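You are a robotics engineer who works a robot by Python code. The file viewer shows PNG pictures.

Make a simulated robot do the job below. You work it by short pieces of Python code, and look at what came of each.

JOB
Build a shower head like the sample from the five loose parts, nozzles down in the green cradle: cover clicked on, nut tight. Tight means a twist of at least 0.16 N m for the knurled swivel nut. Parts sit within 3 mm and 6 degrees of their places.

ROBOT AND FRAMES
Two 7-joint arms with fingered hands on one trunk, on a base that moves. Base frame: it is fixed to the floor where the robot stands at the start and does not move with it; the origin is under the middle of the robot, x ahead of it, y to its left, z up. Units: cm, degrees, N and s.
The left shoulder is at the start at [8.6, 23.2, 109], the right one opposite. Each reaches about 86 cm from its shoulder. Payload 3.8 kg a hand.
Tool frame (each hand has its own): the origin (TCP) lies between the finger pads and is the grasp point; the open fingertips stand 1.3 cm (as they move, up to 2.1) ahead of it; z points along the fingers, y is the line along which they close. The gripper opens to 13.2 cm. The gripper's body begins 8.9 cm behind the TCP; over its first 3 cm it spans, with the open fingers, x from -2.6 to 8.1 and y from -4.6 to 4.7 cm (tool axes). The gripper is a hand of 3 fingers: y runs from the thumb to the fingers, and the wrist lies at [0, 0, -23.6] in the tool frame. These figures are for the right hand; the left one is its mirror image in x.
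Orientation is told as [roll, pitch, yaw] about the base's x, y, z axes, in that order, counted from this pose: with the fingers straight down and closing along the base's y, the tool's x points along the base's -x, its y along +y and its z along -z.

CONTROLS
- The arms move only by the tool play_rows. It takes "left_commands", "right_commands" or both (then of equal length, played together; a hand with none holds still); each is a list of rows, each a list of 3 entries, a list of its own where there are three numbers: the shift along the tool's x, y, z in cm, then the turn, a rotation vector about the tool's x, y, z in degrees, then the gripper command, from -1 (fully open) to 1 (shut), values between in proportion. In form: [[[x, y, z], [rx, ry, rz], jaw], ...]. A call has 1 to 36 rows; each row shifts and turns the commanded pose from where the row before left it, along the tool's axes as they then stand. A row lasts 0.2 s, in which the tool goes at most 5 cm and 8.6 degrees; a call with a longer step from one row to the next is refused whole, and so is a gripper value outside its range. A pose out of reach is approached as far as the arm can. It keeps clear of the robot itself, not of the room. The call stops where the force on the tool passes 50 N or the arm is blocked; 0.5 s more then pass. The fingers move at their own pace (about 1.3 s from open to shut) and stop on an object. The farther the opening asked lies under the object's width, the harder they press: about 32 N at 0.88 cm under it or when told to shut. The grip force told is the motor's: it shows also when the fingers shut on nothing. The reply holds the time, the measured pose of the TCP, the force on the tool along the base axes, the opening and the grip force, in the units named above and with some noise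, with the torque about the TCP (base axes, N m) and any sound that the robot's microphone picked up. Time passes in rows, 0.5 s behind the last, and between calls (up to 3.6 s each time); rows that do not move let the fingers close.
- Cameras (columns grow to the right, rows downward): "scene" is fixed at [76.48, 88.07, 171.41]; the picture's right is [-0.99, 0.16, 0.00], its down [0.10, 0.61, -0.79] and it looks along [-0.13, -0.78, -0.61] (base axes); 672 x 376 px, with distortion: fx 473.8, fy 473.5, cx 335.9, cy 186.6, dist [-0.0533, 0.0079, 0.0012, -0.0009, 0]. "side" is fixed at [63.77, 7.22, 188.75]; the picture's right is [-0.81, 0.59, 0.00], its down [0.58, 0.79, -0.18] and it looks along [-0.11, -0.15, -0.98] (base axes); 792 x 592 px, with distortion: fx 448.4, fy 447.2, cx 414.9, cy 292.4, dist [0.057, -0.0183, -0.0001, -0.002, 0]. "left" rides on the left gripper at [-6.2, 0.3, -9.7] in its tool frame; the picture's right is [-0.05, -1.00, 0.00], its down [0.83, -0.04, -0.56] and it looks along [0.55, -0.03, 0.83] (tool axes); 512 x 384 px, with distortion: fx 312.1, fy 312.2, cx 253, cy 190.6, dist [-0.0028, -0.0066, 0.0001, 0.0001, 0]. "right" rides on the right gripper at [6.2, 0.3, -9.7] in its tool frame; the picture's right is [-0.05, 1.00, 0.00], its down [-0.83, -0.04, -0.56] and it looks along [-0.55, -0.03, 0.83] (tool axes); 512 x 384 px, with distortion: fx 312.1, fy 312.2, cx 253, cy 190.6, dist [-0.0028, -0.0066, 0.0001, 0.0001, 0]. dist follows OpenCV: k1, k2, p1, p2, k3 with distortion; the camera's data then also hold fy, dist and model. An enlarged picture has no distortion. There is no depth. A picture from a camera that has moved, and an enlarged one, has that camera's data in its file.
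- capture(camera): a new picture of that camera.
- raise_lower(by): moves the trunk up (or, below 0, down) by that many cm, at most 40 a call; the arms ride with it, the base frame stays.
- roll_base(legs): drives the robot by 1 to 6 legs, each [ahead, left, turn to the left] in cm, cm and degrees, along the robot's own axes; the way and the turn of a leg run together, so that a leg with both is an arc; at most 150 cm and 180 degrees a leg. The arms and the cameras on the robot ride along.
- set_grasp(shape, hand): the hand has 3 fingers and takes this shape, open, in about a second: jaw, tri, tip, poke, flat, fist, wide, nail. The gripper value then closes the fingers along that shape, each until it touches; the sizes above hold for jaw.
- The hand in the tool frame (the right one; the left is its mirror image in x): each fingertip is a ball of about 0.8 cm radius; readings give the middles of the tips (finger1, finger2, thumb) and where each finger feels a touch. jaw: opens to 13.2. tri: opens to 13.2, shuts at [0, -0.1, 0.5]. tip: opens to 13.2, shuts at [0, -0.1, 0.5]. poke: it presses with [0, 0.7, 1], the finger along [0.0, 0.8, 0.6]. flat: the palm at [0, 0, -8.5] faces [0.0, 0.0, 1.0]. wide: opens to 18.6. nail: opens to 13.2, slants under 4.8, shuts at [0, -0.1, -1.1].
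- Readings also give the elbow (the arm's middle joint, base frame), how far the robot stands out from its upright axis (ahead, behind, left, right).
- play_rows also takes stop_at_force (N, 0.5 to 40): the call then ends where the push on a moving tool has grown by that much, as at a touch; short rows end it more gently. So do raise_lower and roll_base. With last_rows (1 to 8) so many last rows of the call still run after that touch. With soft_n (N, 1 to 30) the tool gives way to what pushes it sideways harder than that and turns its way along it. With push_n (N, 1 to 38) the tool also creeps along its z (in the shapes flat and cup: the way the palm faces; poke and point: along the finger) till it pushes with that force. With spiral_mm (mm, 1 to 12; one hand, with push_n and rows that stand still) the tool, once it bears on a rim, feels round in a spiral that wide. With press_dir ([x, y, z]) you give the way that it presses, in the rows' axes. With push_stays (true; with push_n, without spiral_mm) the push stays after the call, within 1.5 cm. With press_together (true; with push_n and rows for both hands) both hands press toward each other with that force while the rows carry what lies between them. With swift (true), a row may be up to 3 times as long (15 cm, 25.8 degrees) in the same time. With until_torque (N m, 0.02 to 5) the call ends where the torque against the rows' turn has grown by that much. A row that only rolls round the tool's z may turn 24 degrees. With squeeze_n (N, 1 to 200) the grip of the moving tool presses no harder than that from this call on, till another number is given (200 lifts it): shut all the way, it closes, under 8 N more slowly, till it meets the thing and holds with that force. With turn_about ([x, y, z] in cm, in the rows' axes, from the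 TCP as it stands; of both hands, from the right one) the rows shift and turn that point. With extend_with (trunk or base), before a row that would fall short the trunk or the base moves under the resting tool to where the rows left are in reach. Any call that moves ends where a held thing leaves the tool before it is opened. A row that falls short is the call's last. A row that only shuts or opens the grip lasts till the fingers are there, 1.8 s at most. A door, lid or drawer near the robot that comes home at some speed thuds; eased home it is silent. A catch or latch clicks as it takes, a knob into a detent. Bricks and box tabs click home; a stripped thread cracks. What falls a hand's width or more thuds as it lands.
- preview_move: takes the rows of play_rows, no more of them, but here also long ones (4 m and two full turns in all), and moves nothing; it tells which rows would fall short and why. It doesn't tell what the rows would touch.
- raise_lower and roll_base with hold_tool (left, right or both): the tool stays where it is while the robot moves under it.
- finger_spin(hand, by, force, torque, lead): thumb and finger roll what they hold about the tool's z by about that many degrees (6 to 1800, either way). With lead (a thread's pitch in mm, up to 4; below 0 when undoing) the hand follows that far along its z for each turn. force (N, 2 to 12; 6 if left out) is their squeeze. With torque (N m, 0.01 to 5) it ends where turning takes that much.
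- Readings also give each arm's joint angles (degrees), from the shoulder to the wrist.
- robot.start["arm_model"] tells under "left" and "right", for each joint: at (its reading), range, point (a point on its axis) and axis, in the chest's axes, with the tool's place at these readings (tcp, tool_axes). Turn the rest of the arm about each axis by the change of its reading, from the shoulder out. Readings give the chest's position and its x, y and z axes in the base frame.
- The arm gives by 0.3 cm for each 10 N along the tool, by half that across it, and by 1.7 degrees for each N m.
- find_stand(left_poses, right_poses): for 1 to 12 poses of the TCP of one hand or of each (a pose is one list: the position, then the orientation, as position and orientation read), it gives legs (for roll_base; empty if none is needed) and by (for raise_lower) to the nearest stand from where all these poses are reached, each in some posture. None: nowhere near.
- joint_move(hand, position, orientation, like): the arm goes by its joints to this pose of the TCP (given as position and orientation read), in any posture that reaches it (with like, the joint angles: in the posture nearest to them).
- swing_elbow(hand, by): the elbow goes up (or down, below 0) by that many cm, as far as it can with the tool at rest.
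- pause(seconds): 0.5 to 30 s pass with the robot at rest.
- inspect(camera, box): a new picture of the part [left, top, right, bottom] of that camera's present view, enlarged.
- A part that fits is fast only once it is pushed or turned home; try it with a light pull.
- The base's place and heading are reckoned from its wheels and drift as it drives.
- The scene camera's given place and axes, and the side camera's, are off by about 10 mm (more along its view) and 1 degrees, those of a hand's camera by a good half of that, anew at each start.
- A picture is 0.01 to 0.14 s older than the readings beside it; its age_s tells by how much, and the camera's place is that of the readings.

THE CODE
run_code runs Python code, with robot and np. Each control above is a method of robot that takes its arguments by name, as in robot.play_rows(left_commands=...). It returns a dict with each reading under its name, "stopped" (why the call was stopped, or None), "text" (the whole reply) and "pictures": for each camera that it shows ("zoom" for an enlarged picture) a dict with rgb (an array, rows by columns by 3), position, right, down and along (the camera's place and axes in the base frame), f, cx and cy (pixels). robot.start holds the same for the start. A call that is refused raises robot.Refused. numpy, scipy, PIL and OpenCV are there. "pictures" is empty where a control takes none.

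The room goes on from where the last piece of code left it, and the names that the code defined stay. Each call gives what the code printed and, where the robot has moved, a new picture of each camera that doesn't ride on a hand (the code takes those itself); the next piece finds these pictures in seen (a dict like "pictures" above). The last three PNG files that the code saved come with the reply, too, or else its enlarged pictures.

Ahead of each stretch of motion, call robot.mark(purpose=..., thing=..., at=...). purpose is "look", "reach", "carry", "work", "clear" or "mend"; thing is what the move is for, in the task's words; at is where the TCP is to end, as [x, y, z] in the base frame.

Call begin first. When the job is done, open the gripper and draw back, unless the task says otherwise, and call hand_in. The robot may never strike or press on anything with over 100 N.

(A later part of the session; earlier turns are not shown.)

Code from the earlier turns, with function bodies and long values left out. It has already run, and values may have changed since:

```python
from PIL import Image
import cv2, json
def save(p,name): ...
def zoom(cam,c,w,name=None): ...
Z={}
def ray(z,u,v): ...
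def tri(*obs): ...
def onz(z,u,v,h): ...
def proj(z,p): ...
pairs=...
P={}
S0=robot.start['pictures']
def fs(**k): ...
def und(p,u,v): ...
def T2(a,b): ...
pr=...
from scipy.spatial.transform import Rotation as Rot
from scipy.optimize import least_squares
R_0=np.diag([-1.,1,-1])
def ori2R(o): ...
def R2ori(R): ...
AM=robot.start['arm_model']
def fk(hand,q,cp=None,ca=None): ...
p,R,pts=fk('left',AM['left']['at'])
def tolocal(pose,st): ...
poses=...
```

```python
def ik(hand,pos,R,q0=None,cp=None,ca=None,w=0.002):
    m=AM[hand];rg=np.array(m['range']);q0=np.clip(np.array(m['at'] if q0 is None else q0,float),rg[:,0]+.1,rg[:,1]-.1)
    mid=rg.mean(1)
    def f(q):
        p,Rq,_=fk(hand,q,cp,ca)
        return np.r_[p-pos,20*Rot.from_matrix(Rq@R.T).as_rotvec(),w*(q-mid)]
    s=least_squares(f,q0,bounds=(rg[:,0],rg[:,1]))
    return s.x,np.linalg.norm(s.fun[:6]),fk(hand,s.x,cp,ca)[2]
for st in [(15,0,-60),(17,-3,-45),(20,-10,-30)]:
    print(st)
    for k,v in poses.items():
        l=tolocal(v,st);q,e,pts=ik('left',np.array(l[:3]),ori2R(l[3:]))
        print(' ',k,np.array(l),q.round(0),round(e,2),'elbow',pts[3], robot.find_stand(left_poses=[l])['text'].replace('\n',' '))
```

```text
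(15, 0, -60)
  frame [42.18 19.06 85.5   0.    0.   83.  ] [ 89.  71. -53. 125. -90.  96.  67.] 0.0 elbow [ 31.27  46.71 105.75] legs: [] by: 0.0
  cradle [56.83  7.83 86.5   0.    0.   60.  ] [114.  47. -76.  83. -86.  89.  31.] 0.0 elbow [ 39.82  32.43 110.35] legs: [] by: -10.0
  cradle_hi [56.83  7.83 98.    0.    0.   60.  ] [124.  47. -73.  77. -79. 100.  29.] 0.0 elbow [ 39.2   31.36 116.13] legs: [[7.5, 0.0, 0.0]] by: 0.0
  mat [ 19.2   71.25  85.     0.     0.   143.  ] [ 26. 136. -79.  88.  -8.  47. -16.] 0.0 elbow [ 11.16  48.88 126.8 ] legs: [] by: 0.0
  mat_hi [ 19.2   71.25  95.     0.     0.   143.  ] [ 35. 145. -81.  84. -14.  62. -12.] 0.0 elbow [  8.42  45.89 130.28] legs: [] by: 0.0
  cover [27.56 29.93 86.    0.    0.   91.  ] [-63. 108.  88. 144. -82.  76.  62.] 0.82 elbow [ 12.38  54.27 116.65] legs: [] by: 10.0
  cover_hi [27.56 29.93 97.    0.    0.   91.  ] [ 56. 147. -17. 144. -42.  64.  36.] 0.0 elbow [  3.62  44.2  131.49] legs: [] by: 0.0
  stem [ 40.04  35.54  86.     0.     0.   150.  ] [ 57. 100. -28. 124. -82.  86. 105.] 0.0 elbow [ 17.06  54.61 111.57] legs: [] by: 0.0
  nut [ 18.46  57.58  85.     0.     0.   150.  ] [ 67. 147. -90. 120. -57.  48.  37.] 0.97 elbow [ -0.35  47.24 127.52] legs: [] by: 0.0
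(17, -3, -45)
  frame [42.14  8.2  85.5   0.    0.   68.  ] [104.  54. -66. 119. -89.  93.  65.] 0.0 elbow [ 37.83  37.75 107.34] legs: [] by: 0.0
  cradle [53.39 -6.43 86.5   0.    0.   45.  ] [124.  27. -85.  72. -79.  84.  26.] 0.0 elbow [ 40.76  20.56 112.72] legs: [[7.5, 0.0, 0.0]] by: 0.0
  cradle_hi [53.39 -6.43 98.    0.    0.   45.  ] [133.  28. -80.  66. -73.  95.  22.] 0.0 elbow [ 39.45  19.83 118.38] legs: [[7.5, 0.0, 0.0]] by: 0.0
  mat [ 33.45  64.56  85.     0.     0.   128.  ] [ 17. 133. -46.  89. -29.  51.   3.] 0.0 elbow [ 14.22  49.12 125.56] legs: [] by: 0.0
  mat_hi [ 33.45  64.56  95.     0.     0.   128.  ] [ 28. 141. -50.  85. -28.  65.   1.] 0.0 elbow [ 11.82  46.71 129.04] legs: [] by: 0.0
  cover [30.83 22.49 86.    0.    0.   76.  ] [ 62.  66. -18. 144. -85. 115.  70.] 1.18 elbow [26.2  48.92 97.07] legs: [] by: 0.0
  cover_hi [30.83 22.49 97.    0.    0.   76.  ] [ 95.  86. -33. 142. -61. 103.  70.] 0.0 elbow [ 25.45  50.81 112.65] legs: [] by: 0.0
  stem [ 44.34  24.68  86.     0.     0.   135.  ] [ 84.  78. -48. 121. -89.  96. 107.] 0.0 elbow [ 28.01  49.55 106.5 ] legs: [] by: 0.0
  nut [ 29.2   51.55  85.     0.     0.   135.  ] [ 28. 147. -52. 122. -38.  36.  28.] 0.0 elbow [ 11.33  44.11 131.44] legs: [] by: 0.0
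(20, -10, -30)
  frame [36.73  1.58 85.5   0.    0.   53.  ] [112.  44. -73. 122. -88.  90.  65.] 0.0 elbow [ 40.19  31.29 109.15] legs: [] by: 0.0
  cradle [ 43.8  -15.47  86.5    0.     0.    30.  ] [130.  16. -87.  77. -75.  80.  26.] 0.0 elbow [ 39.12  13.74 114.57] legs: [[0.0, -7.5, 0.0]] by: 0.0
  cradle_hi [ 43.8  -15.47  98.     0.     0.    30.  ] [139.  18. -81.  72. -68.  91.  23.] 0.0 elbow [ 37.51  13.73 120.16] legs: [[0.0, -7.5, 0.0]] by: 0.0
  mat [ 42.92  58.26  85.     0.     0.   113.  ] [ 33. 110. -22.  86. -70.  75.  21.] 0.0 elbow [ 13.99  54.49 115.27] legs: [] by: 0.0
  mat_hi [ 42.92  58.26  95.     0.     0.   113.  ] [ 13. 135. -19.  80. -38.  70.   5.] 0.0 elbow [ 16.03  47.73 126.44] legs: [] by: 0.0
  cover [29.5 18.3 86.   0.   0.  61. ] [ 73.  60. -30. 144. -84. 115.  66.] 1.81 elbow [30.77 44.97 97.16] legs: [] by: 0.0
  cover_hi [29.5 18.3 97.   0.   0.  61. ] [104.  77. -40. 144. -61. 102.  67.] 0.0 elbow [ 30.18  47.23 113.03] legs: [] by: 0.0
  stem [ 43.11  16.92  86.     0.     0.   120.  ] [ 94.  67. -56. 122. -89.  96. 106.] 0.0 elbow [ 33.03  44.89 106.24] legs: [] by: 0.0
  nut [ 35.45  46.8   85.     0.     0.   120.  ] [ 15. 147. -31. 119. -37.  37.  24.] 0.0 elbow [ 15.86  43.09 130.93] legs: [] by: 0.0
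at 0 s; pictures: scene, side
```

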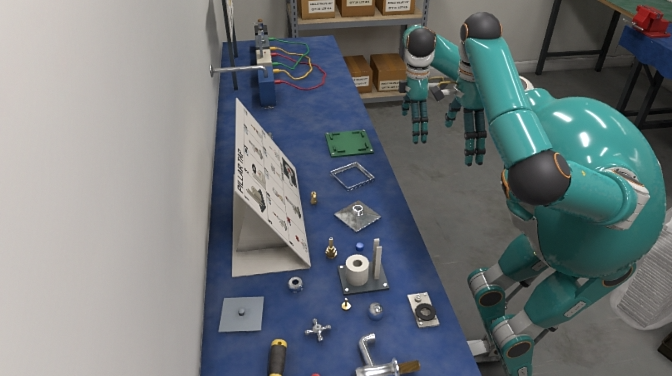

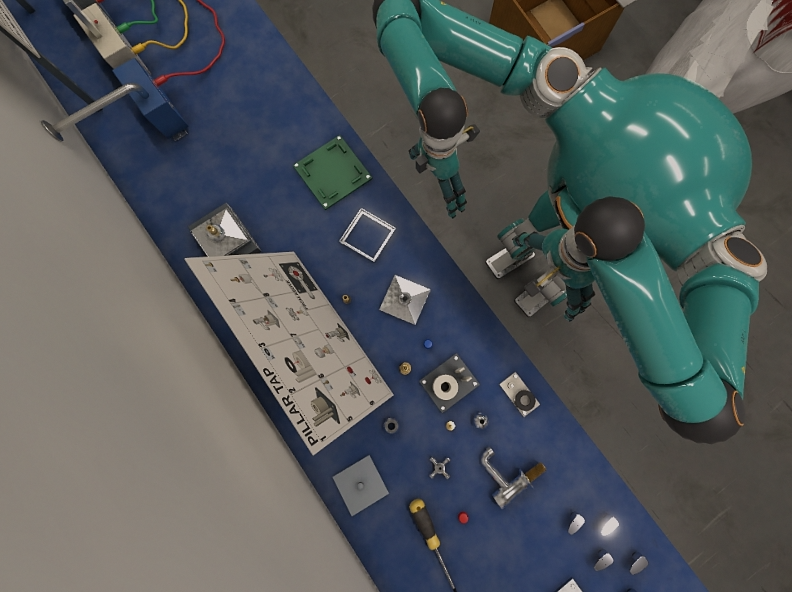

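```python
import time
t0=time.time()
ys=list(range(-20,21,5))
print('x\\y',ys)
for x in range(30,66,5):
    row=[]
    for y in ys:
        r=robot.find_stand(left_poses=[[x,y,87,0,0,30]])
        row.append('ok ' if (r.get('legs')==[] and r.get('by')==0) else ('by ' if r.get('legs')==[] else ' . '))
    print(x,' '.join(row))
    if time.time()-t0>100: break
print(time.time()-t0)
```

```text
x\y [-20, -15, -10, -5, 0, 5, 10, 15, 20]
30 by  ok  ok  ok  ok  ok  ok  ok  ok 
35  .  by  ok  ok  ok  ok  ok  ok  ok 
40  .   .  ok  ok  ok  ok  ok  ok  ok 
45  .   .  ok  ok  ok  ok  ok  ok  ok 
50  .   .   .  ok  ok  ok  ok  ok  ok 
55  .   .   .   .   .  ok  ok  ok  ok 
60  .   .   .   .   .   .   .   .   . 
65  .   .   .   .   .   .   .   .   . 
18.135553121566772
at 0 s; pictures: scene, side
```

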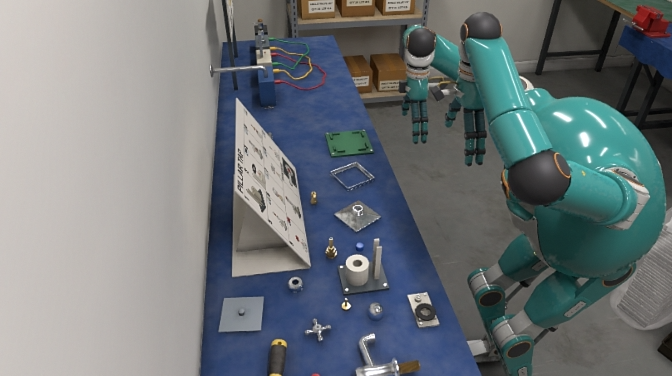

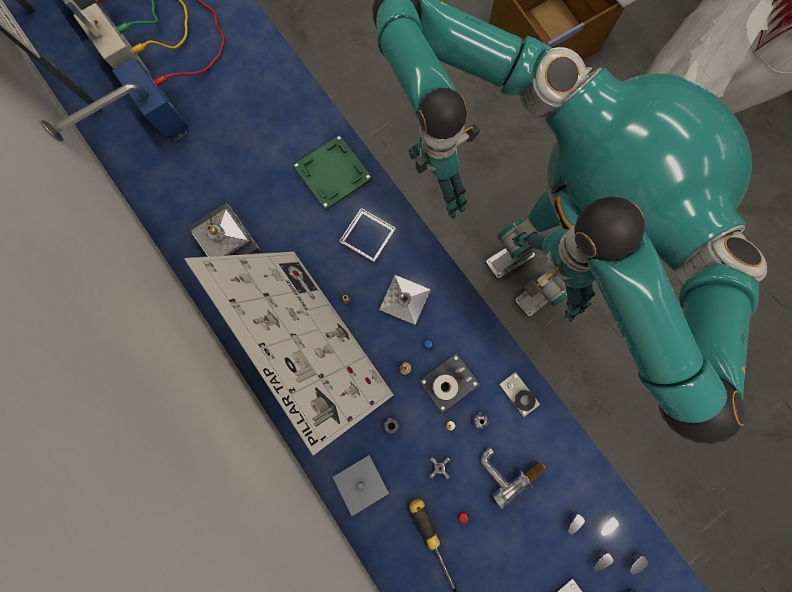

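```python
def rows_between(p0,R0,p1,R1,jaw,n=None,maxd=4.5,maxa=8.0):
    rv=Rot.from_matrix(R0.T@R1).as_rotvec()
    if n is None: n=max(1,int(np.ceil(max(np.linalg.norm(p1-p0)/maxd,np.degrees(np.linalg.norm(rv))/maxa))))
    rows=[];R=R0.copy()
    for i in range(n):
        rows.append([list(map(float,R.T@((p1-p0)/n))),list(map(float,np.degrees(rv)/n)),float(jaw)])
        R=R@Rot.from_rotvec(rv/n).as_matrix()
    return rows
pl=np.array(robot.start['left_position']);Rl=ori2R(robot.start['left_orientation'])
for tgt in [[60,20,87],[65,20,87],[68,23,87],[57,8,87],[53,-6,87],[44,-15,87],[37,-17,87]]:
    r=robot.preview_move(left_commands=rows_between(pl,Rl,np.array(tgt,float),ori2R([0,0,30]),-1))
    print(tgt,r['text'])
```

```text
[60, 20, 87] every row is in reach
left fingertips at the last pose, as now bent (base frame): [[57.3, 27.1, 86.5], [55.2, 25.9, 86.5], [63.7, 13.6, 86.6]]
[65, 20, 87] every row is in reach
left fingertips at the last pose, as now bent (base frame): [[62.3, 27.1, 86.5], [60.2, 25.9, 86.5], [68.7, 13.6, 86.6]]
[68, 23, 87] every row is in reach
left fingertips at the last pose, as now bent (base frame): [[65.3, 30.1, 86.5], [63.2, 28.9, 86.5], [71.7, 16.6, 86.6]]
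[57, 8, 87] every row is in reach
left fingertips at the last pose, as now bent (base frame): [[54.3, 15.1, 86.5], [52.2, 13.9, 86.5], [60.7, 1.6, 86.6]]
[53, -6, 87] every row is in reach
left fingertips at the last pose, as now bent (base frame): [[50.3, 1.1, 86.5], [48.2, -0.1, 86.5], [56.7, -12.4, 86.6]]
[44, -15, 87] every row is in reach
left fingertips at the last pose, as now bent (base frame): [[41.3, -7.9, 86.5], [39.2, -9.1, 86.5], [47.7, -21.4, 86.6]]
[37, -17, 87] left hand would fall short: row 8, 9 (row 8: the arm would meet the other arm; short by 1.3 cm and 1.0 degrees; the last pose is in reach with the trunk moved by 10.0 cm; with extend_with the robot looks for a place from which the rows are in reach)
left fingertips at the last pose, as now bent (base frame): [[34.3, -9.9, 86.5], [32.2, -11.1, 86.5], [40.7, -23.4, 86.6]]
at 0 s; pictures: scene, side
```

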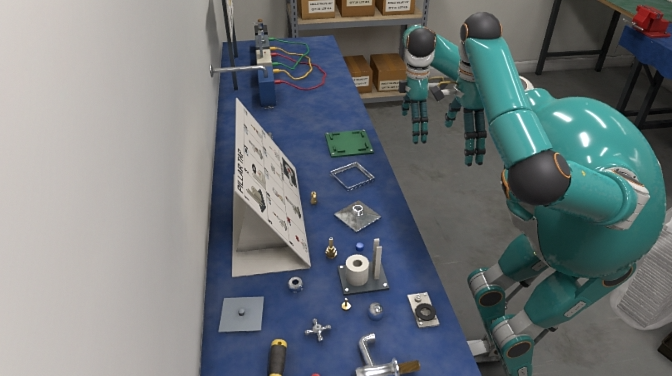

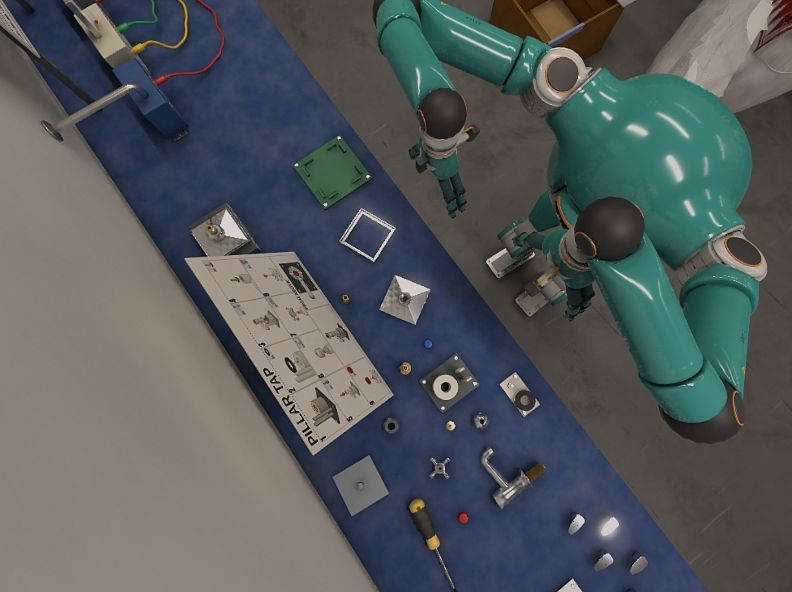

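```python
for n,uv,h in [('box corner',(600,50),0),('box corner top',(620,10),30),('box',(550,45),30),('sack',(690,80),20),('sack',(750,100),20),('sack',(670,70),0)]:
    print(n,onz(S0['side'],*und(S0['side'],*uv),h))
for st in [(12,-10,-37),(12,-9,-38),(13,-10,-35)]:
    print(st)
    for k,v in poses.items():
        l=tolocal(v,st);q,e,pts=ik('left',np.array(l[:3]),ori2R(l[3:]))
        r=robot.preview_move(left_commands=rows_between(pl,Rl,np.array(l[:3]),ori2R(l[3:]),-1))
        print(' ',k,np.array(l),q.round(0),round(e,2),'elbow',pts[3], r['text'].split('\n')[0])
```

```text
box corner [-94.36 -62.73   0.  ]
box corner top [-86.68 -60.39  30.  ]
box [-55.07 -65.01  30.  ]
sack [-97.76 -22.82  20.  ]
sack [-110.64   -1.8    20.  ]
sack [-113.11  -35.63    0.  ]
(12, -10, -37)
  frame [42.66 10.86 85.5   0.    0.   60.  ] [101.  58. -63. 120. -90.  95.  54.] 0.0 elbow [ 36.57  40.05 106.75] every row is in reach
  cradle [51.75 -5.2  86.5   0.    0.   37.  ] [123.  31. -83.  79. -81.  84.  21.] 0.0 elbow [ 40.9   22.57 112.52] every row is in reach
  cradle_hi [51.75 -5.2  98.    0.    0.   37.  ] [132.  32. -78.  74. -74.  95.  18.] 0.0 elbow [ 39.65  21.94 118.25] every row is in reach
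  mat [ 41.89  67.88  85.     0.     0.   120.  ] [ 45. 104. -33.  64. -72.  81.  10.] 0.0 elbow [ 15.16  54.96 112.32] every row is in reach
  mat_hi [ 41.89  67.88  95.     0.     0.   120.  ] [ 56. 105. -27.  59. -78.  97.   9.] 0.01 elbow [ 15.5   54.48 114.24] every row is in reach
  cover [33.44 26.58 86.    0.    0.   68.  ] [ 67.  91. -31. 142. -84.  91.  49.] 0.0 elbow [ 20.75  53.64 108.59] every row is in reach
  cover_hi [33.44 26.58 97.    0.    0.   68.  ] [ 84.  93. -26. 137. -64. 103.  49.] 0.0 elbow [ 21.52  52.84 112.71] every row is in reach
  stem [ 47.12  26.87  86.     0.     0.   127.  ] [ 84.  78. -48. 114. -89.  96.  93.] 0.0 elbow [ 27.92  49.62 106.7 ] every row is in reach
  nut [ 35.87  55.58  85.     0.     0.   127.  ] [ 14. 141. -37. 103. -32.  43.  15.] 0.0 elbow [ 15.7   45.95 128.5 ] every row is in reach
(12, -9, -38)
  frame [43.08 10.81 85.5   0.    0.   61.  ] [101.  58. -64. 119. -90.  94.  54.] 0.0 elbow [ 36.64  39.93 106.81] every row is in reach
  cradle [52.45 -5.09 86.5   0.    0.   38.  ] [123.  30. -83.  77. -81.  85.  21.] 0.0 elbow [ 40.89  22.4  112.49] every row is in reach
  cradle_hi [52.45 -5.09 98.    0.    0.   38.  ] [132.  31. -78.  72. -74.  95.  18.] 0.0 elbow [ 39.65  21.73 118.2 ] every row is in reach
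  mat [ 41.31  67.81  85.     0.     0.   121.  ] [ 41. 105. -31.  65. -70.  80.  11.] 0.0 elbow [ 14.66  54.93 112.99] every row is in reach
  mat_hi [ 41.31  67.81  95.     0.     0.   121.  ] [ 50. 107. -24.  60. -75.  96.  10.] 0.01 elbow [ 14.8   54.45 114.93] every row is in reach
  cover [33.59 26.37 86.    0.    0.   69.  ] [ 67.  91. -32. 142. -84.  92.  50.] 0.0 elbow [ 21.08  53.51 108.4 ] every row is in reach
  cover_hi [33.59 26.37 97.    0.    0.   69.  ] [ 85.  93. -27. 137. -64. 103.  50.] 0.0 elbow [ 21.88  52.7  112.61] every row is in reach
  stem [ 47.26  26.9   86.     0.     0.   128.  ] [ 85.  78. -48. 114. -89.  96.  93.] 0.0 elbow [ 27.97  49.58 106.7 ] every row is in reach
  nut [ 35.51  55.41  85.     0.     0.   128.  ] [ 14. 142. -38. 104. -31.  43.  16.] 0.0 elbow [ 15.66  45.68 128.78] every row is in reach
(13, -10, -35)
  frame [42.19  8.79 85.5   0.    0.   58.  ] [104.  55. -66. 119. -90.  94.  55.] 0.0 elbow [ 37.57  38.27 107.18] every row is in reach
  cradle [50.72 -7.58 86.5   0.    0.   35.  ] [124.  27. -84.  77. -80.  84.  21.] 0.0 elbow [ 40.72  20.47 112.93] every row is in reach
  cradle_hi [50.72 -7.58 98.    0.    0.   35.  ] [133.  29. -79.  72. -73.  94.  18.] 0.0 elbow [ 39.38  19.94 118.62] every row is in reach
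  mat [ 43.41  65.8   85.     0.     0.   118.  ] [ 49. 102. -34.  67. -75.  82.  12.] 0.0 elbow [ 15.73  54.91 111.83] every row is in reach
  mat_hi [ 43.41  65.8   95.     0.     0.   118.  ] [ 60. 104. -29.  62. -80.  98.  11.] 0.0 elbow [ 16.17  54.44 113.76] every row is in reach
  cover [33.53 24.82 86.    0.    0.   66.  ] [ 72.  87. -35. 143. -84.  94.  51.] 0.0 elbow [ 22.91  52.7  107.43] every row is in reach
  cover_hi [33.53 24.82 97.    0.    0.   66.  ] [ 89.  89. -30. 137. -64. 104.  52.] 0.0 elbow [ 23.8   51.82 112.21] every row is in reach
  stem [ 47.21  24.63  86.     0.     0.   125.  ] [ 87.  76. -51. 114. -89.  96.  94.] 0.0 elbow [ 29.39  48.46 106.53] every row is in reach
  nut [ 36.97  53.72  85.     0.     0.   125.  ] [ 12. 142. -33. 105. -33.  43.  18.] 0.0 elbow [ 16.29  45.55 128.63] every row is in reach
at 0 s; pictures: scene, side
```

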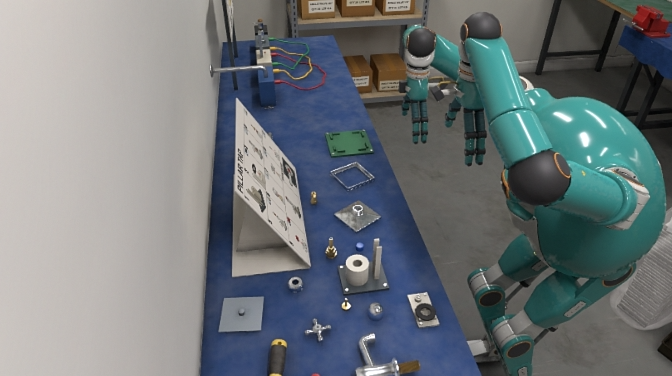

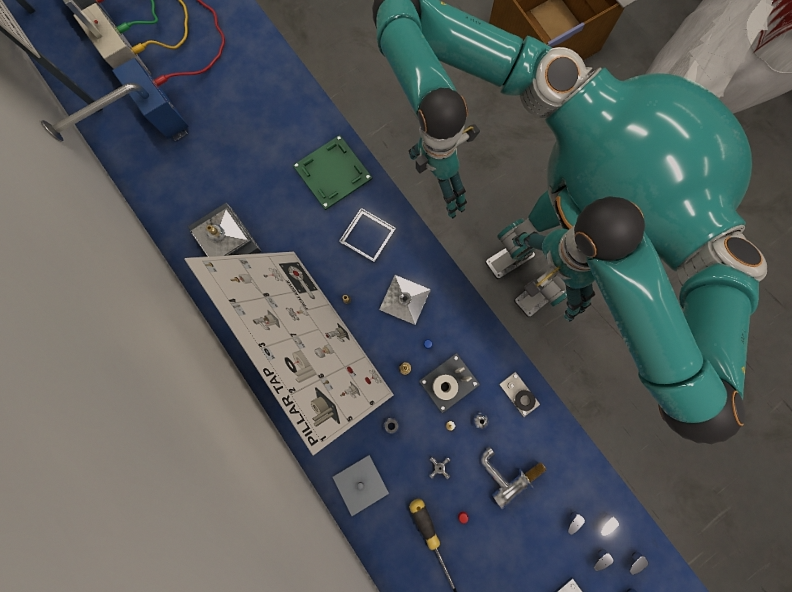

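```python
LOG=[]
def show(r,h='left'):
    global last
    last=r; LOG.append(r)
    print('stopped:',r.get('stopped'),'t',r.get('time'))
    print(' pos',r[h+'_position'],'ori',r[h+'_orientation'],'F',r[h+'_wrist_force'],'T',r[h+'_torque'],'gap',r[h+'_finger_gap'],'grip',r[h+'_gripper_force'])
    print(' tips',r[h+'_fingertips'],'q',r[h+'_joint angles'],'elbow',r[h+'_elbow'])
    std={'stopped','text','time','pictures','trunk travel left (down, up)','robot x, y, heading','stands out','chest position','chest axes'}
    for k,v in r.items():
        if k in std: continue
        if k.split('_',1)[-1] in ('position','orientation','wrist_force','torque','finger_gap','gripper_force','shape','fingertips','joint angles','elbow'): continue
        print(' ',k,':',v)
robot.mark(purpose='reach',thing='square frame of the shower head',at=[45,-27,115.5])
r=robot.roll_base(legs=[[14.2,-5.5,-37]])
print(r['text']); last=r
print(r['pictures'].keys())
```

```text
time: 2.3
left_position: [44.18, -26.32, 115.53]
left_orientation: [-0.1, 0.1, -36.8]
left_wrist_force: [-0.1, 1.6, -0.7]
left_torque: [-0.02, -0.01, 0.02]
left_finger_gap: 13.19
left_gripper_force: 0.1
left_shape: jaw
left_fingertips: [[-1.19, 7.38, 0.49], [1.17, 7.36, 0.5], [0.05, -7.51, 0.36]]
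left_joint angles: [139.8, 52.4, -54.8, 99.7, -54.4, 115.2, 2.2]
left_elbow: [58.71, -4.57, 125.06]
right_position: [27.75, -49.9, 102.63]
right_orientation: [0.0, -0.1, -36.9]
right_wrist_force: [0.5, -0.6, 0.6]
right_torque: [-0.01, -0.03, 0.01]
right_finger_gap: 13.18
right_gripper_force: 0.1
right_shape: jaw
right_fingertips: [[1.21, 7.38, 0.54], [-1.22, 7.43, 0.5], [0.04, -7.49, 0.3]]
right_joint angles: [109.8, 82.7, -45.1, 124.4, -62.3, 108.4, 164.6]
right_elbow: [4.19, -64.95, 115.9]
trunk travel left (down, up): [-37.5, 10.7]
robot x, y, heading: [10.68, -9.26, -36.8]
stands out: [45.3, 28.0, 39.5, 55.4]
chest position: [14.25, -11.67, 107.44]
chest axes: [[0.7138, -0.5367, -0.4499], [0.6009, 0.7994, -0.0003], [0.3598, -0.2702, 0.8931]]
dict_keys([])
at 2 s; pictures: scene, side
```

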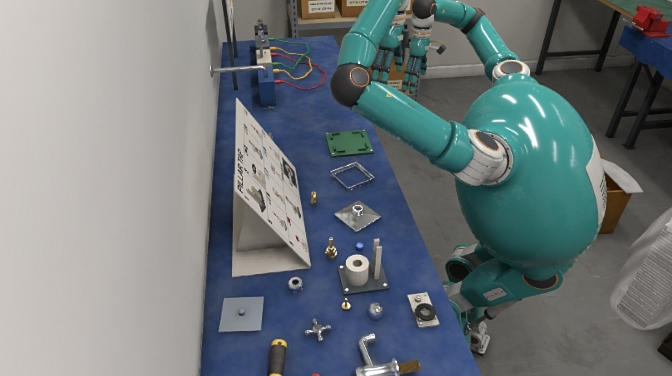

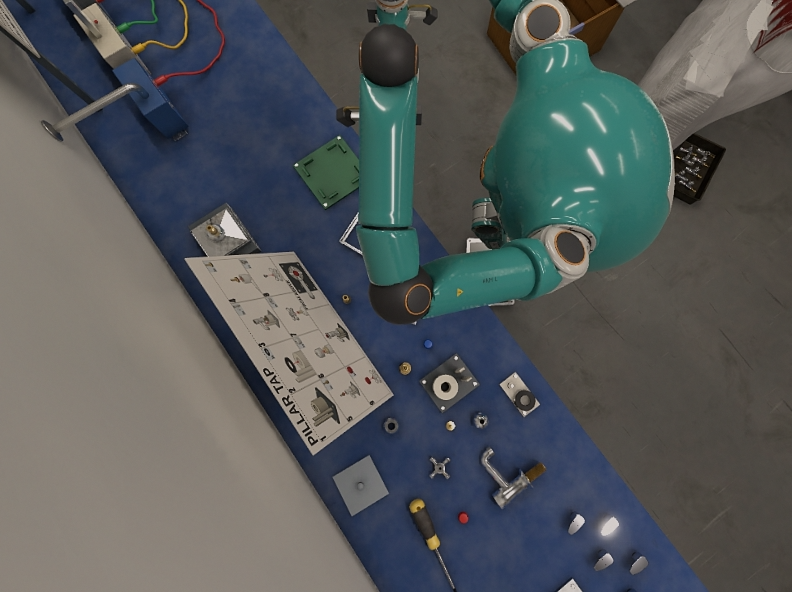

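```python
V={}
def cap(cam,key,name=None):
    r=robot.capture(camera=cam);p=r['pictures'][cam];p=dict(p);p['cam']=cam
    p['tcp']=np.array(last[cam+'_position']) if cam in('left','right') else None
    p['ori']=np.array(last[cam+'_orientation']) if cam in('left','right') else None
    V[key]=p
    if name: save(p,name)
    return p
p=cap('left','L1','a.png');print({k:(repr(list(v)) if isinstance(v,np.ndarray) and v.ndim==1 else '') for k,v in p.items()})
p=cap('right','R1','b.png')
```

```text
{'position': '[np.float64(49.24), np.float64(-29.89), np.float64(125.33)]', 'right': '[np.float64(-0.5572), np.float64(-0.8304), np.float64(0.0016)]', 'down': '[np.float64(-0.6903), np.float64(0.4643), np.float64(0.555)]', 'along': '[np.float64(-0.4617), np.float64(0.3081), np.float64(-0.8319)]', 'f': '', 'cx': '', 'cy': '', 'fy': '', 'dist': '[np.float64(-0.0028), np.float64(-0.0066), np.float64(0.0001), np.float64(0.0001), np.float64(0.0)]', 'model': '', 'age_s': '', 'rgb': '', 'cam': '', 'tcp': '[np.float64(44.18), np.float64(-26.32), np.float64(115.53)]', 'ori': '[np.float64(-0.1), np.float64(0.1), np.float64(-36.8)]'}
at 2 s; pictures: a.png, b.png
```

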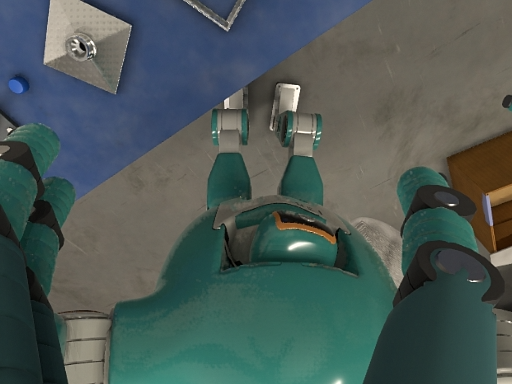

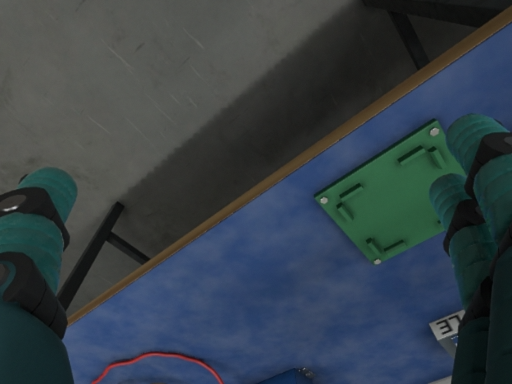

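```python
def zm(cam,key,c,w,name=None):
    z=dict(zoom(cam,c,w,name));z['cam']=cam
    if cam in('left','right'):
        z['tcp']=np.array(last[cam+'_position']);z['ori']=np.array(last[cam+'_orientation'])
    V[key]=z;return z
zm('left','L1cover',(80,56),150,'a.png')
zm('left','L1frame',(215,30),80)
zm('right','R1cradle',(400,192),200)
def cur(h='left'):
    return np.array(last[h+'_position'],float),ori2R(last[h+'_orientation'])
def path_rows(p0,R0,wps,jaw0,maxd=4.0,maxa=7.5):
    # wps: list of (pos, ori, jaw[, step])
    rows=[];p,R=p0,R0
    for w in wps:
        p1=np.array(w[0],float);R1=ori2R(w[1]) if len(w[1])==3 and np.ndim(w[1])==1 else w[1]
        rows+=rows_between(p,R,p1,R1,w[2],maxd=(w[3] if len(w)>3 else maxd),maxa=maxa);p,R=p1,R1
    return rows
def go(wps,h='left',preview=False,extra=0,**k):
    p,R=cur(h);rows=path_rows(p,R,wps,None)
    rows+=[[[0,0,0],[0,0,0],rows[-1][2]]]*extra
    if preview:
        r=robot.preview_move(**{h+'_commands':rows});print(len(rows),'rows:',r['text'].split('\n')[0]);return r
    r=robot.play_rows(**{h+'_commands':rows},**k);show(r,h);return r
robot.mark(purpose='reach',thing='square frame of the shower head',at=[52.6,-27,101])
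r=go([([52.6,-27,101],[0,0,23],-1)])
print(r['pictures'].keys())
cap('left','L2','b.png');
```

```text
stopped: None t 4.3
 pos [52.49, -27.31, 101.0] ori [0.2, 0.0, 22.9] F [0.2, -0.5, 0.8] T [-0.01, -0.01, 0.02] gap 13.19 grip 0.0
 tips [[-1.19, 7.38, 0.49], [1.17, 7.36, 0.5], [0.05, -7.51, 0.36]] q [133.9, 63.9, -78.5, 109.6, -65.0, 93.6, 45.9] elbow [61.41, 1.06, 121.67]
  left joints allow a turn about the tool's z of : [220.0, -130.0]
dict_keys([])
at 4 s; pictures: scene, side, a.png, b.png
```

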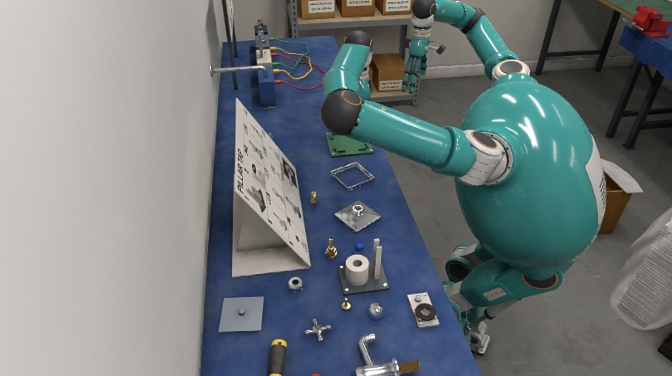

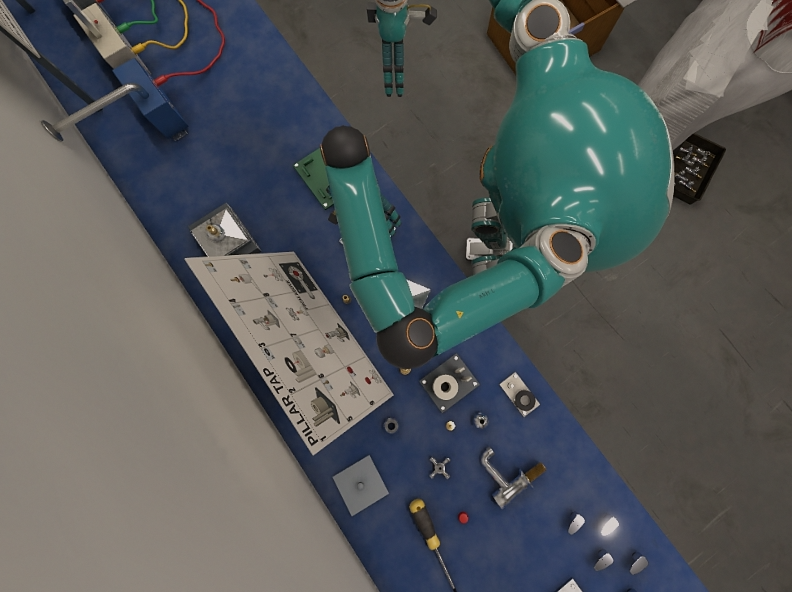

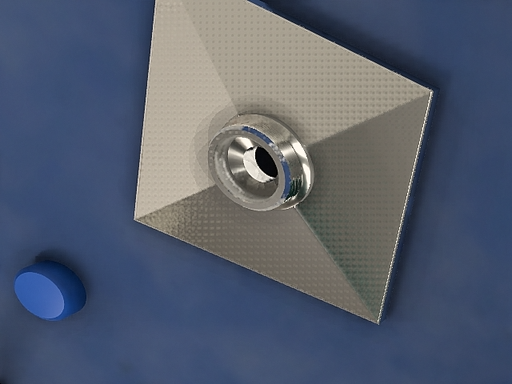

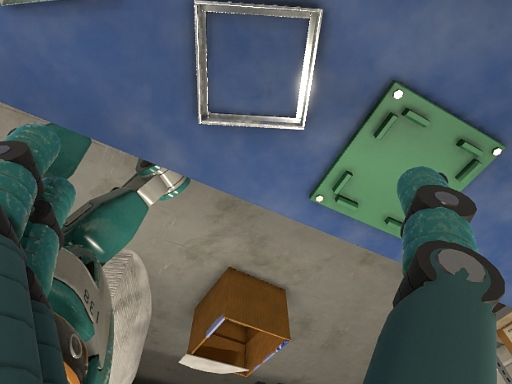

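```python
zm('left','L2frame',(258,68),180,'a.png')
zm('left','L2cradle',(408,156),208,'b.png')
save(V['L1frame'],'c.png')
for k in ['L2','L2frame','L2cradle']: print(V[k]['position'],V[k]['along'].tolist())
```

```text
[ 58.17 -24.64 110.83] [-0.4985, -0.2414, -0.8325]
[ 58.17 -24.64 110.83] [-0.4985, -0.2414, -0.8325]
[ 58.17 -24.64 110.83] [-0.4985, -0.2414, -0.8325]
at 4 s; pictures: a.png, b.png, c.png
```

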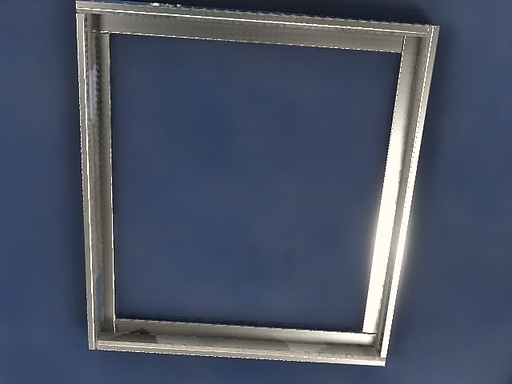

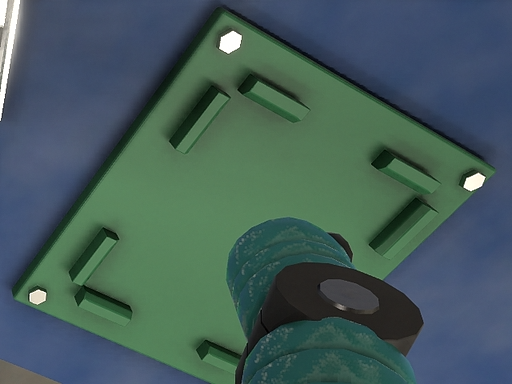

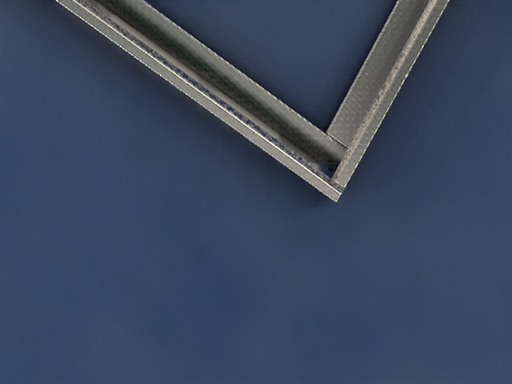

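```python
def mosaic(keys,name,cols=2,grid=True):
    ims=[]
    for k in keys:
        im=np.ascontiguousarray(np.asarray(V[k]['rgb']).astype(np.uint8)).copy()
        cv2.putText(im,k,(4,14),cv2.FONT_HERSHEY_SIMPLEX,0.45,(255,255,0),1)
        ims.append(im)
    while len(ims)%cols: ims.append(np.zeros_like(ims[0]))
    Image.fromarray(np.vstack([np.hstack(ims[i:i+cols]) for i in range(0,len(ims),cols)])).save(name)
zm('left','L2f4',(215,32),85);zm('left','L2f3',(300,32),85);zm('left','L2f2',(215,110),85);zm('left','L2f1',(290,110),85)
mosaic(['L2f4','L2f3','L2f2','L2f1'],'a.png')
def bolt(z,uv,rad=14,thr=0.55):
    im=np.asarray(z['rgb']).astype(float);u,v=int(uv[0]),int(uv[1])
    u0,v0=max(0,u-rad),max(0,v-rad);w=im[v0:v+rad+1,u0:u+rad+1];g=w.min(2)
    lo,hi=np.percentile(g,15),np.percentile(g,97);m=(g>lo+thr*(hi-lo)).astype(np.uint8)
    n,lab,st,ce=cv2.connectedComponentsWithStats(m);i=1+np.argmax(st[1:,4])
    return (ce[i][0]+u0,ce[i][1]+v0)
for uv in [(230,41),(473,181),(37,296)]: print(bolt(V['L2cradle'],uv,18,0.7))
save(V['R1cradle'],'b.png')
```

```text
(np.float64(230.01474926253687), np.float64(41.78171091445428))
(np.float64(473.89166666666665), np.float64(181.64166666666665))
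(np.float64(37.42307692307692), np.float64(296.5934065934066))
at 4 s; pictures: a.png, b.png
```

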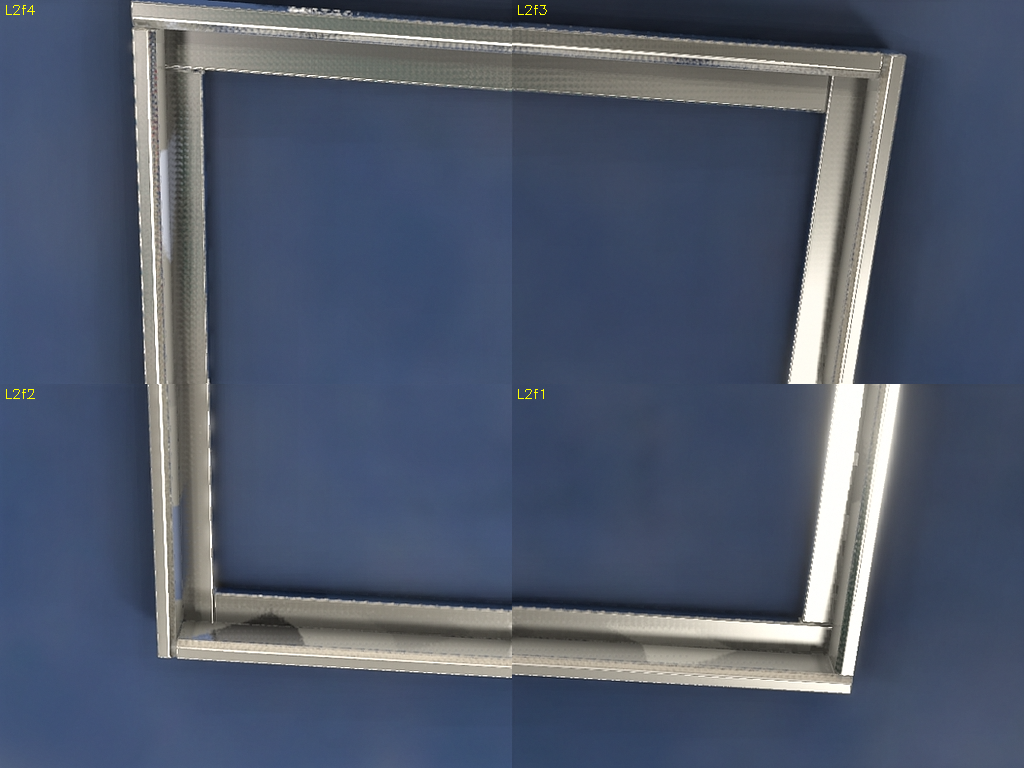

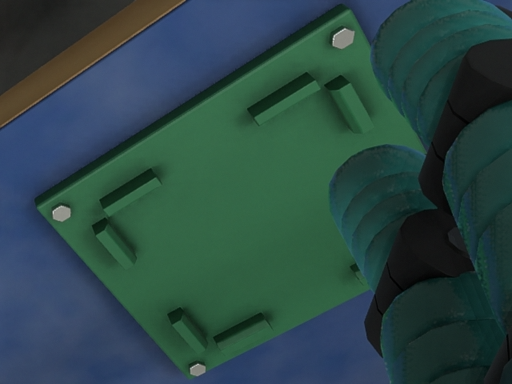

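```python
for k,z in Z.items():
    z=dict(z);z['cam']={'si':'side','sc':'scene','r0':'right'}[k[:2]];V[k]=z
OBS=[] # (view, pose group, point, u, v, sigma px)
def ob(view,grp,pt,uv,s=1.5): OBS.append((view,grp,pt,float(uv[0]),float(uv[1]),s))
for k,(n,a,b) in pairs.items():
    if k.startswith('bolt'):
        a=bolt(Z['si_cradle'],a,18,0.7)
    ob('si_'+n,'side',k,a,1.5);ob('sc_'+n,'scene',k,b,2)
for k,(n,uv) in pr.items(): ob(n,'R0',k,uv,1.5)
ob('L2f4','L2','fr3',(131,2));ob('L2f3','L2','fr4',(394,55));ob('L2f2','L2','fr2',(158,273));ob('L2f1','L2','fr1',(338,309))
ob('L1frame','L1','fr2',(336,202))
for k,uv in {'cv1':(432,91),'cv2':(379,324),'cv3':(134,219),'cvtop':(250,169)}.items(): ob('L1cover','L1',k,uv)
for k,uv in {'bolt3':(230,41.8),'bolt4':(473.9,181.6),'bolt2':(37.4,296.6)}.items(): ob('L2cradle','L2',k,uv,0.8)
for k,uv in {'bolt2':(343,38),'bolt1':(61,213),'bolt4':(198,369)}.items(): ob('R1cradle','R1',k,uv,1.0)
CAMS=['left','right','scene','side']
SQUARES={'bolt':['bolt1','bolt2','bolt3','bolt4'],'fr':['fr1','fr2','fr3','fr4'],'cv':['cv1','cv2','cv3','cv4']}
GSIG={'L1':(0.12,0.15)}
EXTRA=[]
def campose(z,M,G=None,O=None):
    R=np.array([z['right'],z['down'],z['along']],float).T
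    U,_,Vt=np.linalg.svd(R);R=U@Vt;p=np.array(z['position'],float)
    if G is not None:
        c=z.get('tcp');c=p if c is None else c
        Rg=Rot.from_rotvec(np.radians(G[3:])).as_matrix();p=c+Rg@(p-c)+G[:3];R=Rg@R
    p=p+R@M[:3];R=R@Rot.from_rotvec(np.radians(M[3:])).as_matrix()
    if O is not None:
        Ro=Rot.from_euler('z',O[2],degrees=True).as_matrix();p=Ro@p+np.r_[O[:2],0];R=Ro@R
    return p,R
def BA(verbose=True):
    global MNT,GRP,PT,ODO,COV
    pts=sorted({o[2] for o in OBS});grps=sorted({o[1] for o in OBS if o[1] not in('side','scene')})
    x0=np.r_[np.zeros(24+3+6*len(grps)),np.concatenate([P[k] for k in pts])]
    def un(x):
        M={c:x[6*i:6*i+6] for i,c in enumerate(CAMS)};O=x[24:27]
        G={g:x[27+6*i:33+6*i] for i,g in enumerate(grps)};b=27+6*len(grps)
        return M,O,G,{k:x[b+3*i:b+3*i+3] for i,k in enumerate(pts)}
    def f(x,det=False):
        M,O,G,Q=un(x);res=[];cache={}
        for view,g,k,u,v,s in OBS:
            z=V[view]
            if g not in cache: cache[g]=campose(z,M[z['cam']],G.get(g),O if g in('R0','side','scene') else None)
            p,R=cache[g];q=R.T@(Q[k]-p)
            res+=[(z['cx']+z['f']*q[0]/q[2]-u)/s,(z['cy']+z['f']*q[1]/q[2]-v)/s]
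        if det: return np.array(res).reshape(-1,2)
        for c in CAMS:
            res+=list(M[c]/(np.array([.35,.35,.45,.45,.45,.45]) if c in('left','right') else np.array([.7,.7,1.2,.7,.7,.7])))
        res+=list(O/np.array([.6,.6,.6]))
        for g in grps:
            a,b=GSIG.get(g,(0.04,0.08));res+=list(G[g]/np.array([a,a,a,b,b,b]))
        for n,ks in SQUARES.items():
            A=np.array([Q[k] for k in ks]);res+=list((A[:,2]-A[:,2].mean())/0.02)
            c=A.mean(0);d=A[:,:2]-c[:2];sg=np.sign(d[0,0]*d[1,1]-d[0,1]*d[1,0])
            for i in range(4): res+=list((d[(i+1)%4]-sg*np.array([-d[i,1],d[i,0]]))/0.03)
        for e in EXTRA: res+=list(np.atleast_1d(e(Q)))
        return np.array(res)
    s=least_squares(f,x0,loss='soft_l1',f_scale=2.0);MNT,ODO,GRP,PT=un(s.x)
    sd=un(np.sqrt(np.diag(np.linalg.inv(s.jac.T@s.jac))))
    if verbose:
        for c in CAMS: print(c,MNT[c],'+-',sd[0][c])
        print('odo',ODO,'cost',s.cost)
        for g in grps: print(g,GRP[g])
        rr=f(s.x,True)
        for o,e in zip(OBS,rr):
            if np.abs(e).max()>2: print('res',o[:3],e*o[5])
        for k in pts: print(k,PT[k],'+-',sd[3][k])
    for n,ks in SQUARES.items():
        A=np.array([PT[k] for k in ks]);d=A[1]-A[0];print(n,'centre',A.mean(0),'side',np.mean([np.linalg.norm(A[i]-A[i-1]) for i in range(4)]).round(3),'yaw',(np.mean([((np.degrees(np.arctan2(*(A[i]-A[i-1])[1::-1]))+45)%90-45) for i in range(4)])).round(2))
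EXTRA.append(lambda Q:(np.mean([Q[k][:2] for k in SQUARES['cv']],0)-Q['cvtop'][:2])/0.03)
BA()
```

```text
left [ 0.4   0.02 -0.63 -0.19  0.36 -0.05] +- [0.19 0.23 0.29 0.26 0.21 0.24]
right [0.08 0.06 0.55 0.04 0.05 0.5 ] +- [0.25 0.24 0.3  0.21 0.23 0.22]
scene [-0.31  0.1   1.16 -0.22 -0.28 -0.09] +- [0.49 0.41 0.75 0.14 0.22 0.26]
side [-0.39 -0.42  0.17  0.03  0.05 -0.38] +- [0.49 0.42 0.57 0.22 0.27 0.26]
odo [ 0.06 -0.02 -0.49] cost 14.938374919797962
L1 [-0.08 -0.02  0.04 -0.    0.07 -0.04]
L2 [ 0.01  0.01 -0.    0.01 -0.01  0.02]
R0 [-0.    0.   -0.01  0.01  0.03 -0.  ]
R1 [ 0.   -0.    0.01 -0.01 -0.02 -0.01]
bolt1 [ 44.05 -53.04  83.38] +- [0.19 0.25 0.39]
bolt2 [ 44.13 -40.25  83.38] +- [0.16 0.19 0.39]
bolt3 [ 56.92 -40.33  83.38] +- [0.18 0.2  0.39]
bolt4 [ 56.84 -53.13  83.38] +- [0.21 0.25 0.39]
cv1 [ 53.49 -15.92  83.18] +- [0.15 0.16 0.39]
cv2 [48.76 -7.94 83.18] +- [0.16 0.17 0.39]
cv3 [56.73 -3.2  83.18] +- [0.18 0.2  0.39]
cv4 [ 61.47 -11.18  83.18] +- [0.18 0.18 0.39]
cvtop [55.11 -9.58 85.67] +- [0.16 0.17 0.38]
fr1 [ 50.34 -34.42  83.49] +- [0.15 0.17 0.38]
fr2 [ 46.49 -25.24  83.49] +- [0.14 0.15 0.38]
fr3 [ 55.67 -21.39  83.49] +- [0.15 0.15 0.38]
fr4 [ 59.52 -30.58  83.49] +- [0.17 0.17 0.38]
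knob [87.36 18.19 83.84] +- [0.34 0.37 0.42]
mat1 [82.25 14.21 82.81] +- [0.31 0.33 0.42]
mat2 [83.37 23.28 82.74] +- [0.33 0.38 0.43]
mat4 [91.39 13.11 82.86] +- [0.35 0.35 0.43]
nuttop [74.58 12.02 84.01] +- [0.27 0.3  0.41]
stemtop [ 66.22 -17.71  86.06] +- [0.19 0.18 0.38]
bolt centre [ 50.49 -46.69  83.38] side 12.793 yaw -0.35
fr centre [ 53.01 -27.91  83.49] side 9.955 yaw 22.74
cv centre [55.11 -9.56 83.18] side 9.278 yaw 30.7
at 4 s; pictures: none, as the robot has not moved
```

```python
def J(gap): return float(np.clip(1-gap/6.6,-1,1))
robot.mark(purpose='reach',thing='square frame of the shower head',at=[53.0,-27.9,88])
r=go([([53.0,-27.9,88],[0,0,22.7],J(11.8))])
cap('left','L3','a.png');
```

```text
stopped: None t 5.7
 pos [53.05, -28.04, 88.16] ori [-0.4, -0.3, 22.8] F [-0.7, 0.3, 0.9] T [0.0, 0.01, 0.03] gap 11.51 grip 0.0
 tips [[-1.17, 6.61, 0.61], [1.17, 6.6, 0.6], [-0.01, -6.75, 0.47]] q [121.6, 61.3, -85.1, 115.3, -79.8, 81.0, 49.2] elbow [63.52, -0.25, 116.09]
  left joints allow a turn about the tool's z of : [220.0, -120.0]
at 6 s; pictures: scene, side, a.png
```

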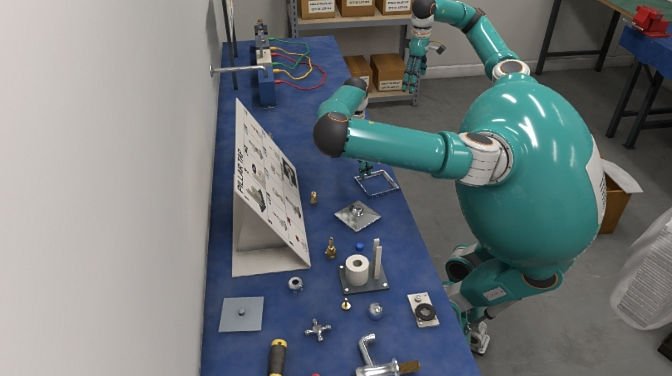

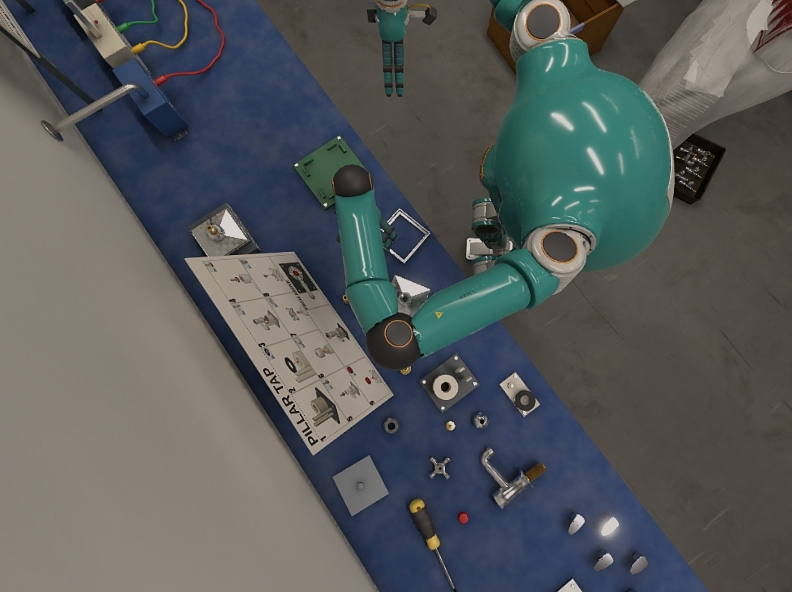

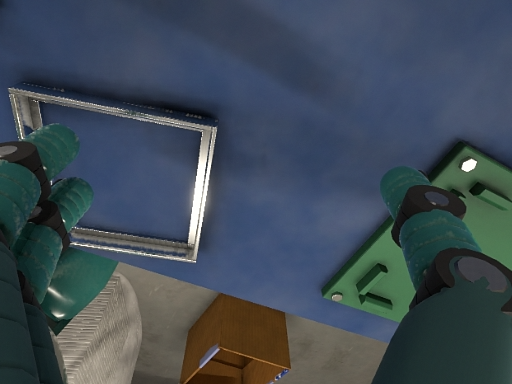

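```python
print(last['text'])
zm('scene','sc3',(370,175),110,'a.png')
zm('side','si3',(400,232),100,'b.png')
zm('left','L3frame',(120,175),256,'c.png')
def cp(z): 
    g=z.get('grp');return campose(z,MNT[z['cam']],GRP.get(g),ODO if (z['cam'] in('side','scene') or g=='R0') else None)
def prj(z,p):
    o,R=cp(z);q=R.T@(np.array(p)-o);return np.array([z['cx']+z['f']*q[0]/q[2],z['cy']+z['f']*q[1]/q[2]])
def cray(z,u,v):
    o,R=cp(z);d=R@np.array([(u-z['cx'])/z['f'],(v-z['cy'])/z['f'],1]);return o,d/np.linalg.norm(d)
def conz(z,u,v,h):
    o,d=cray(z,u,v);return o+d*(h-o[2])/d[2]
def ctri(*obs):
    A=np.zeros((3,3));b=np.zeros(3);rs=[]
    for z,u,v in obs:
        o,d=cray(z,u,v);M=np.eye(3)-np.outer(d,d);A+=M;b+=M@o;rs.append((o,d))
    p=np.linalg.solve(A,b)
    return p,np.array([np.linalg.norm(np.cross(p-o,d)) for o,d in rs])
for k in ['bolt2','bolt3']: print(k,prj(V['L3'],PT[k]))
for uv in [(9,89),(217,126),(196,262)]: print(conz(V['L3'],*uv,83.5))
```

```text
time: 5.7
left_position: [53.05, -28.04, 88.16]
left_orientation: [-0.4, -0.3, 22.8]
left_wrist_force: [-0.7, 0.3, 0.9]
left_torque: [0.0, 0.01, 0.03]
left_finger_gap: 11.51
left_gripper_force: 0.0
left_shape: jaw
left_fingertips: [[-1.17, 6.61, 0.61], [1.17, 6.6, 0.6], [-0.01, -6.75, 0.47]]
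left_joint angles: [121.6, 61.3, -85.1, 115.3, -79.8, 81.0, 49.2]
left_elbow: [63.52, -0.25, 116.09]
right_position: [27.79, -50.05, 102.53]
right_orientation: [0.0, -0.1, -36.9]
right_wrist_force: [-0.5, -0.9, -0.2]
right_torque: [0.02, 0.0, -0.04]
right_finger_gap: 13.18
right_gripper_force: 0.1
right_shape: jaw
right_fingertips: [[1.21, 7.38, 0.54], [-1.22, 7.43, 0.5], [0.04, -7.49, 0.3]]
right_joint angles: [109.6, 82.7, -45.3, 124.5, -62.5, 108.2, 164.5]
right_elbow: [3.94, -64.81, 115.86]
left joints allow a turn about the tool's z of: [220.0, -120.0]
trunk travel left (down, up): [-37.5, 10.7]
robot x, y, heading: [10.7, -9.29, -36.9]
stands out: [52.0, 28.0, 45.5, 55.4]
chest position: [14.24, -11.83, 107.55]
chest axes: [[0.7143, -0.5375, -0.4482], [0.6012, 0.7991, 0.0001], [0.3581, -0.2695, 0.8939]]
Traceback (most recent call last):
  File "code22", line 5, in <module>
    zm('left','L3frame',(120,175),256,'c.png')
    ~~^^^^^^^^^^^^^^^^^^^^^^^^^^^^^^^^^^^^^^^^
  File "code17", line 3, in zm
    z=dict(zoom(cam,c,w,name));z['cam']=cam
           ~~~~^^^^^^^^^^^^^^
  File "code3", line 6, in zoom
    r=robot.inspect(camera=cam,box=[int(round(c[0]-w/2)),int(round(c[1]-h/2)),int(round(c[0]+w/2)),int(round(c[1]+h/2))])
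Refused: -8 is not a number from 0 to 512
at 6 s; pictures: a.png, b.png
```

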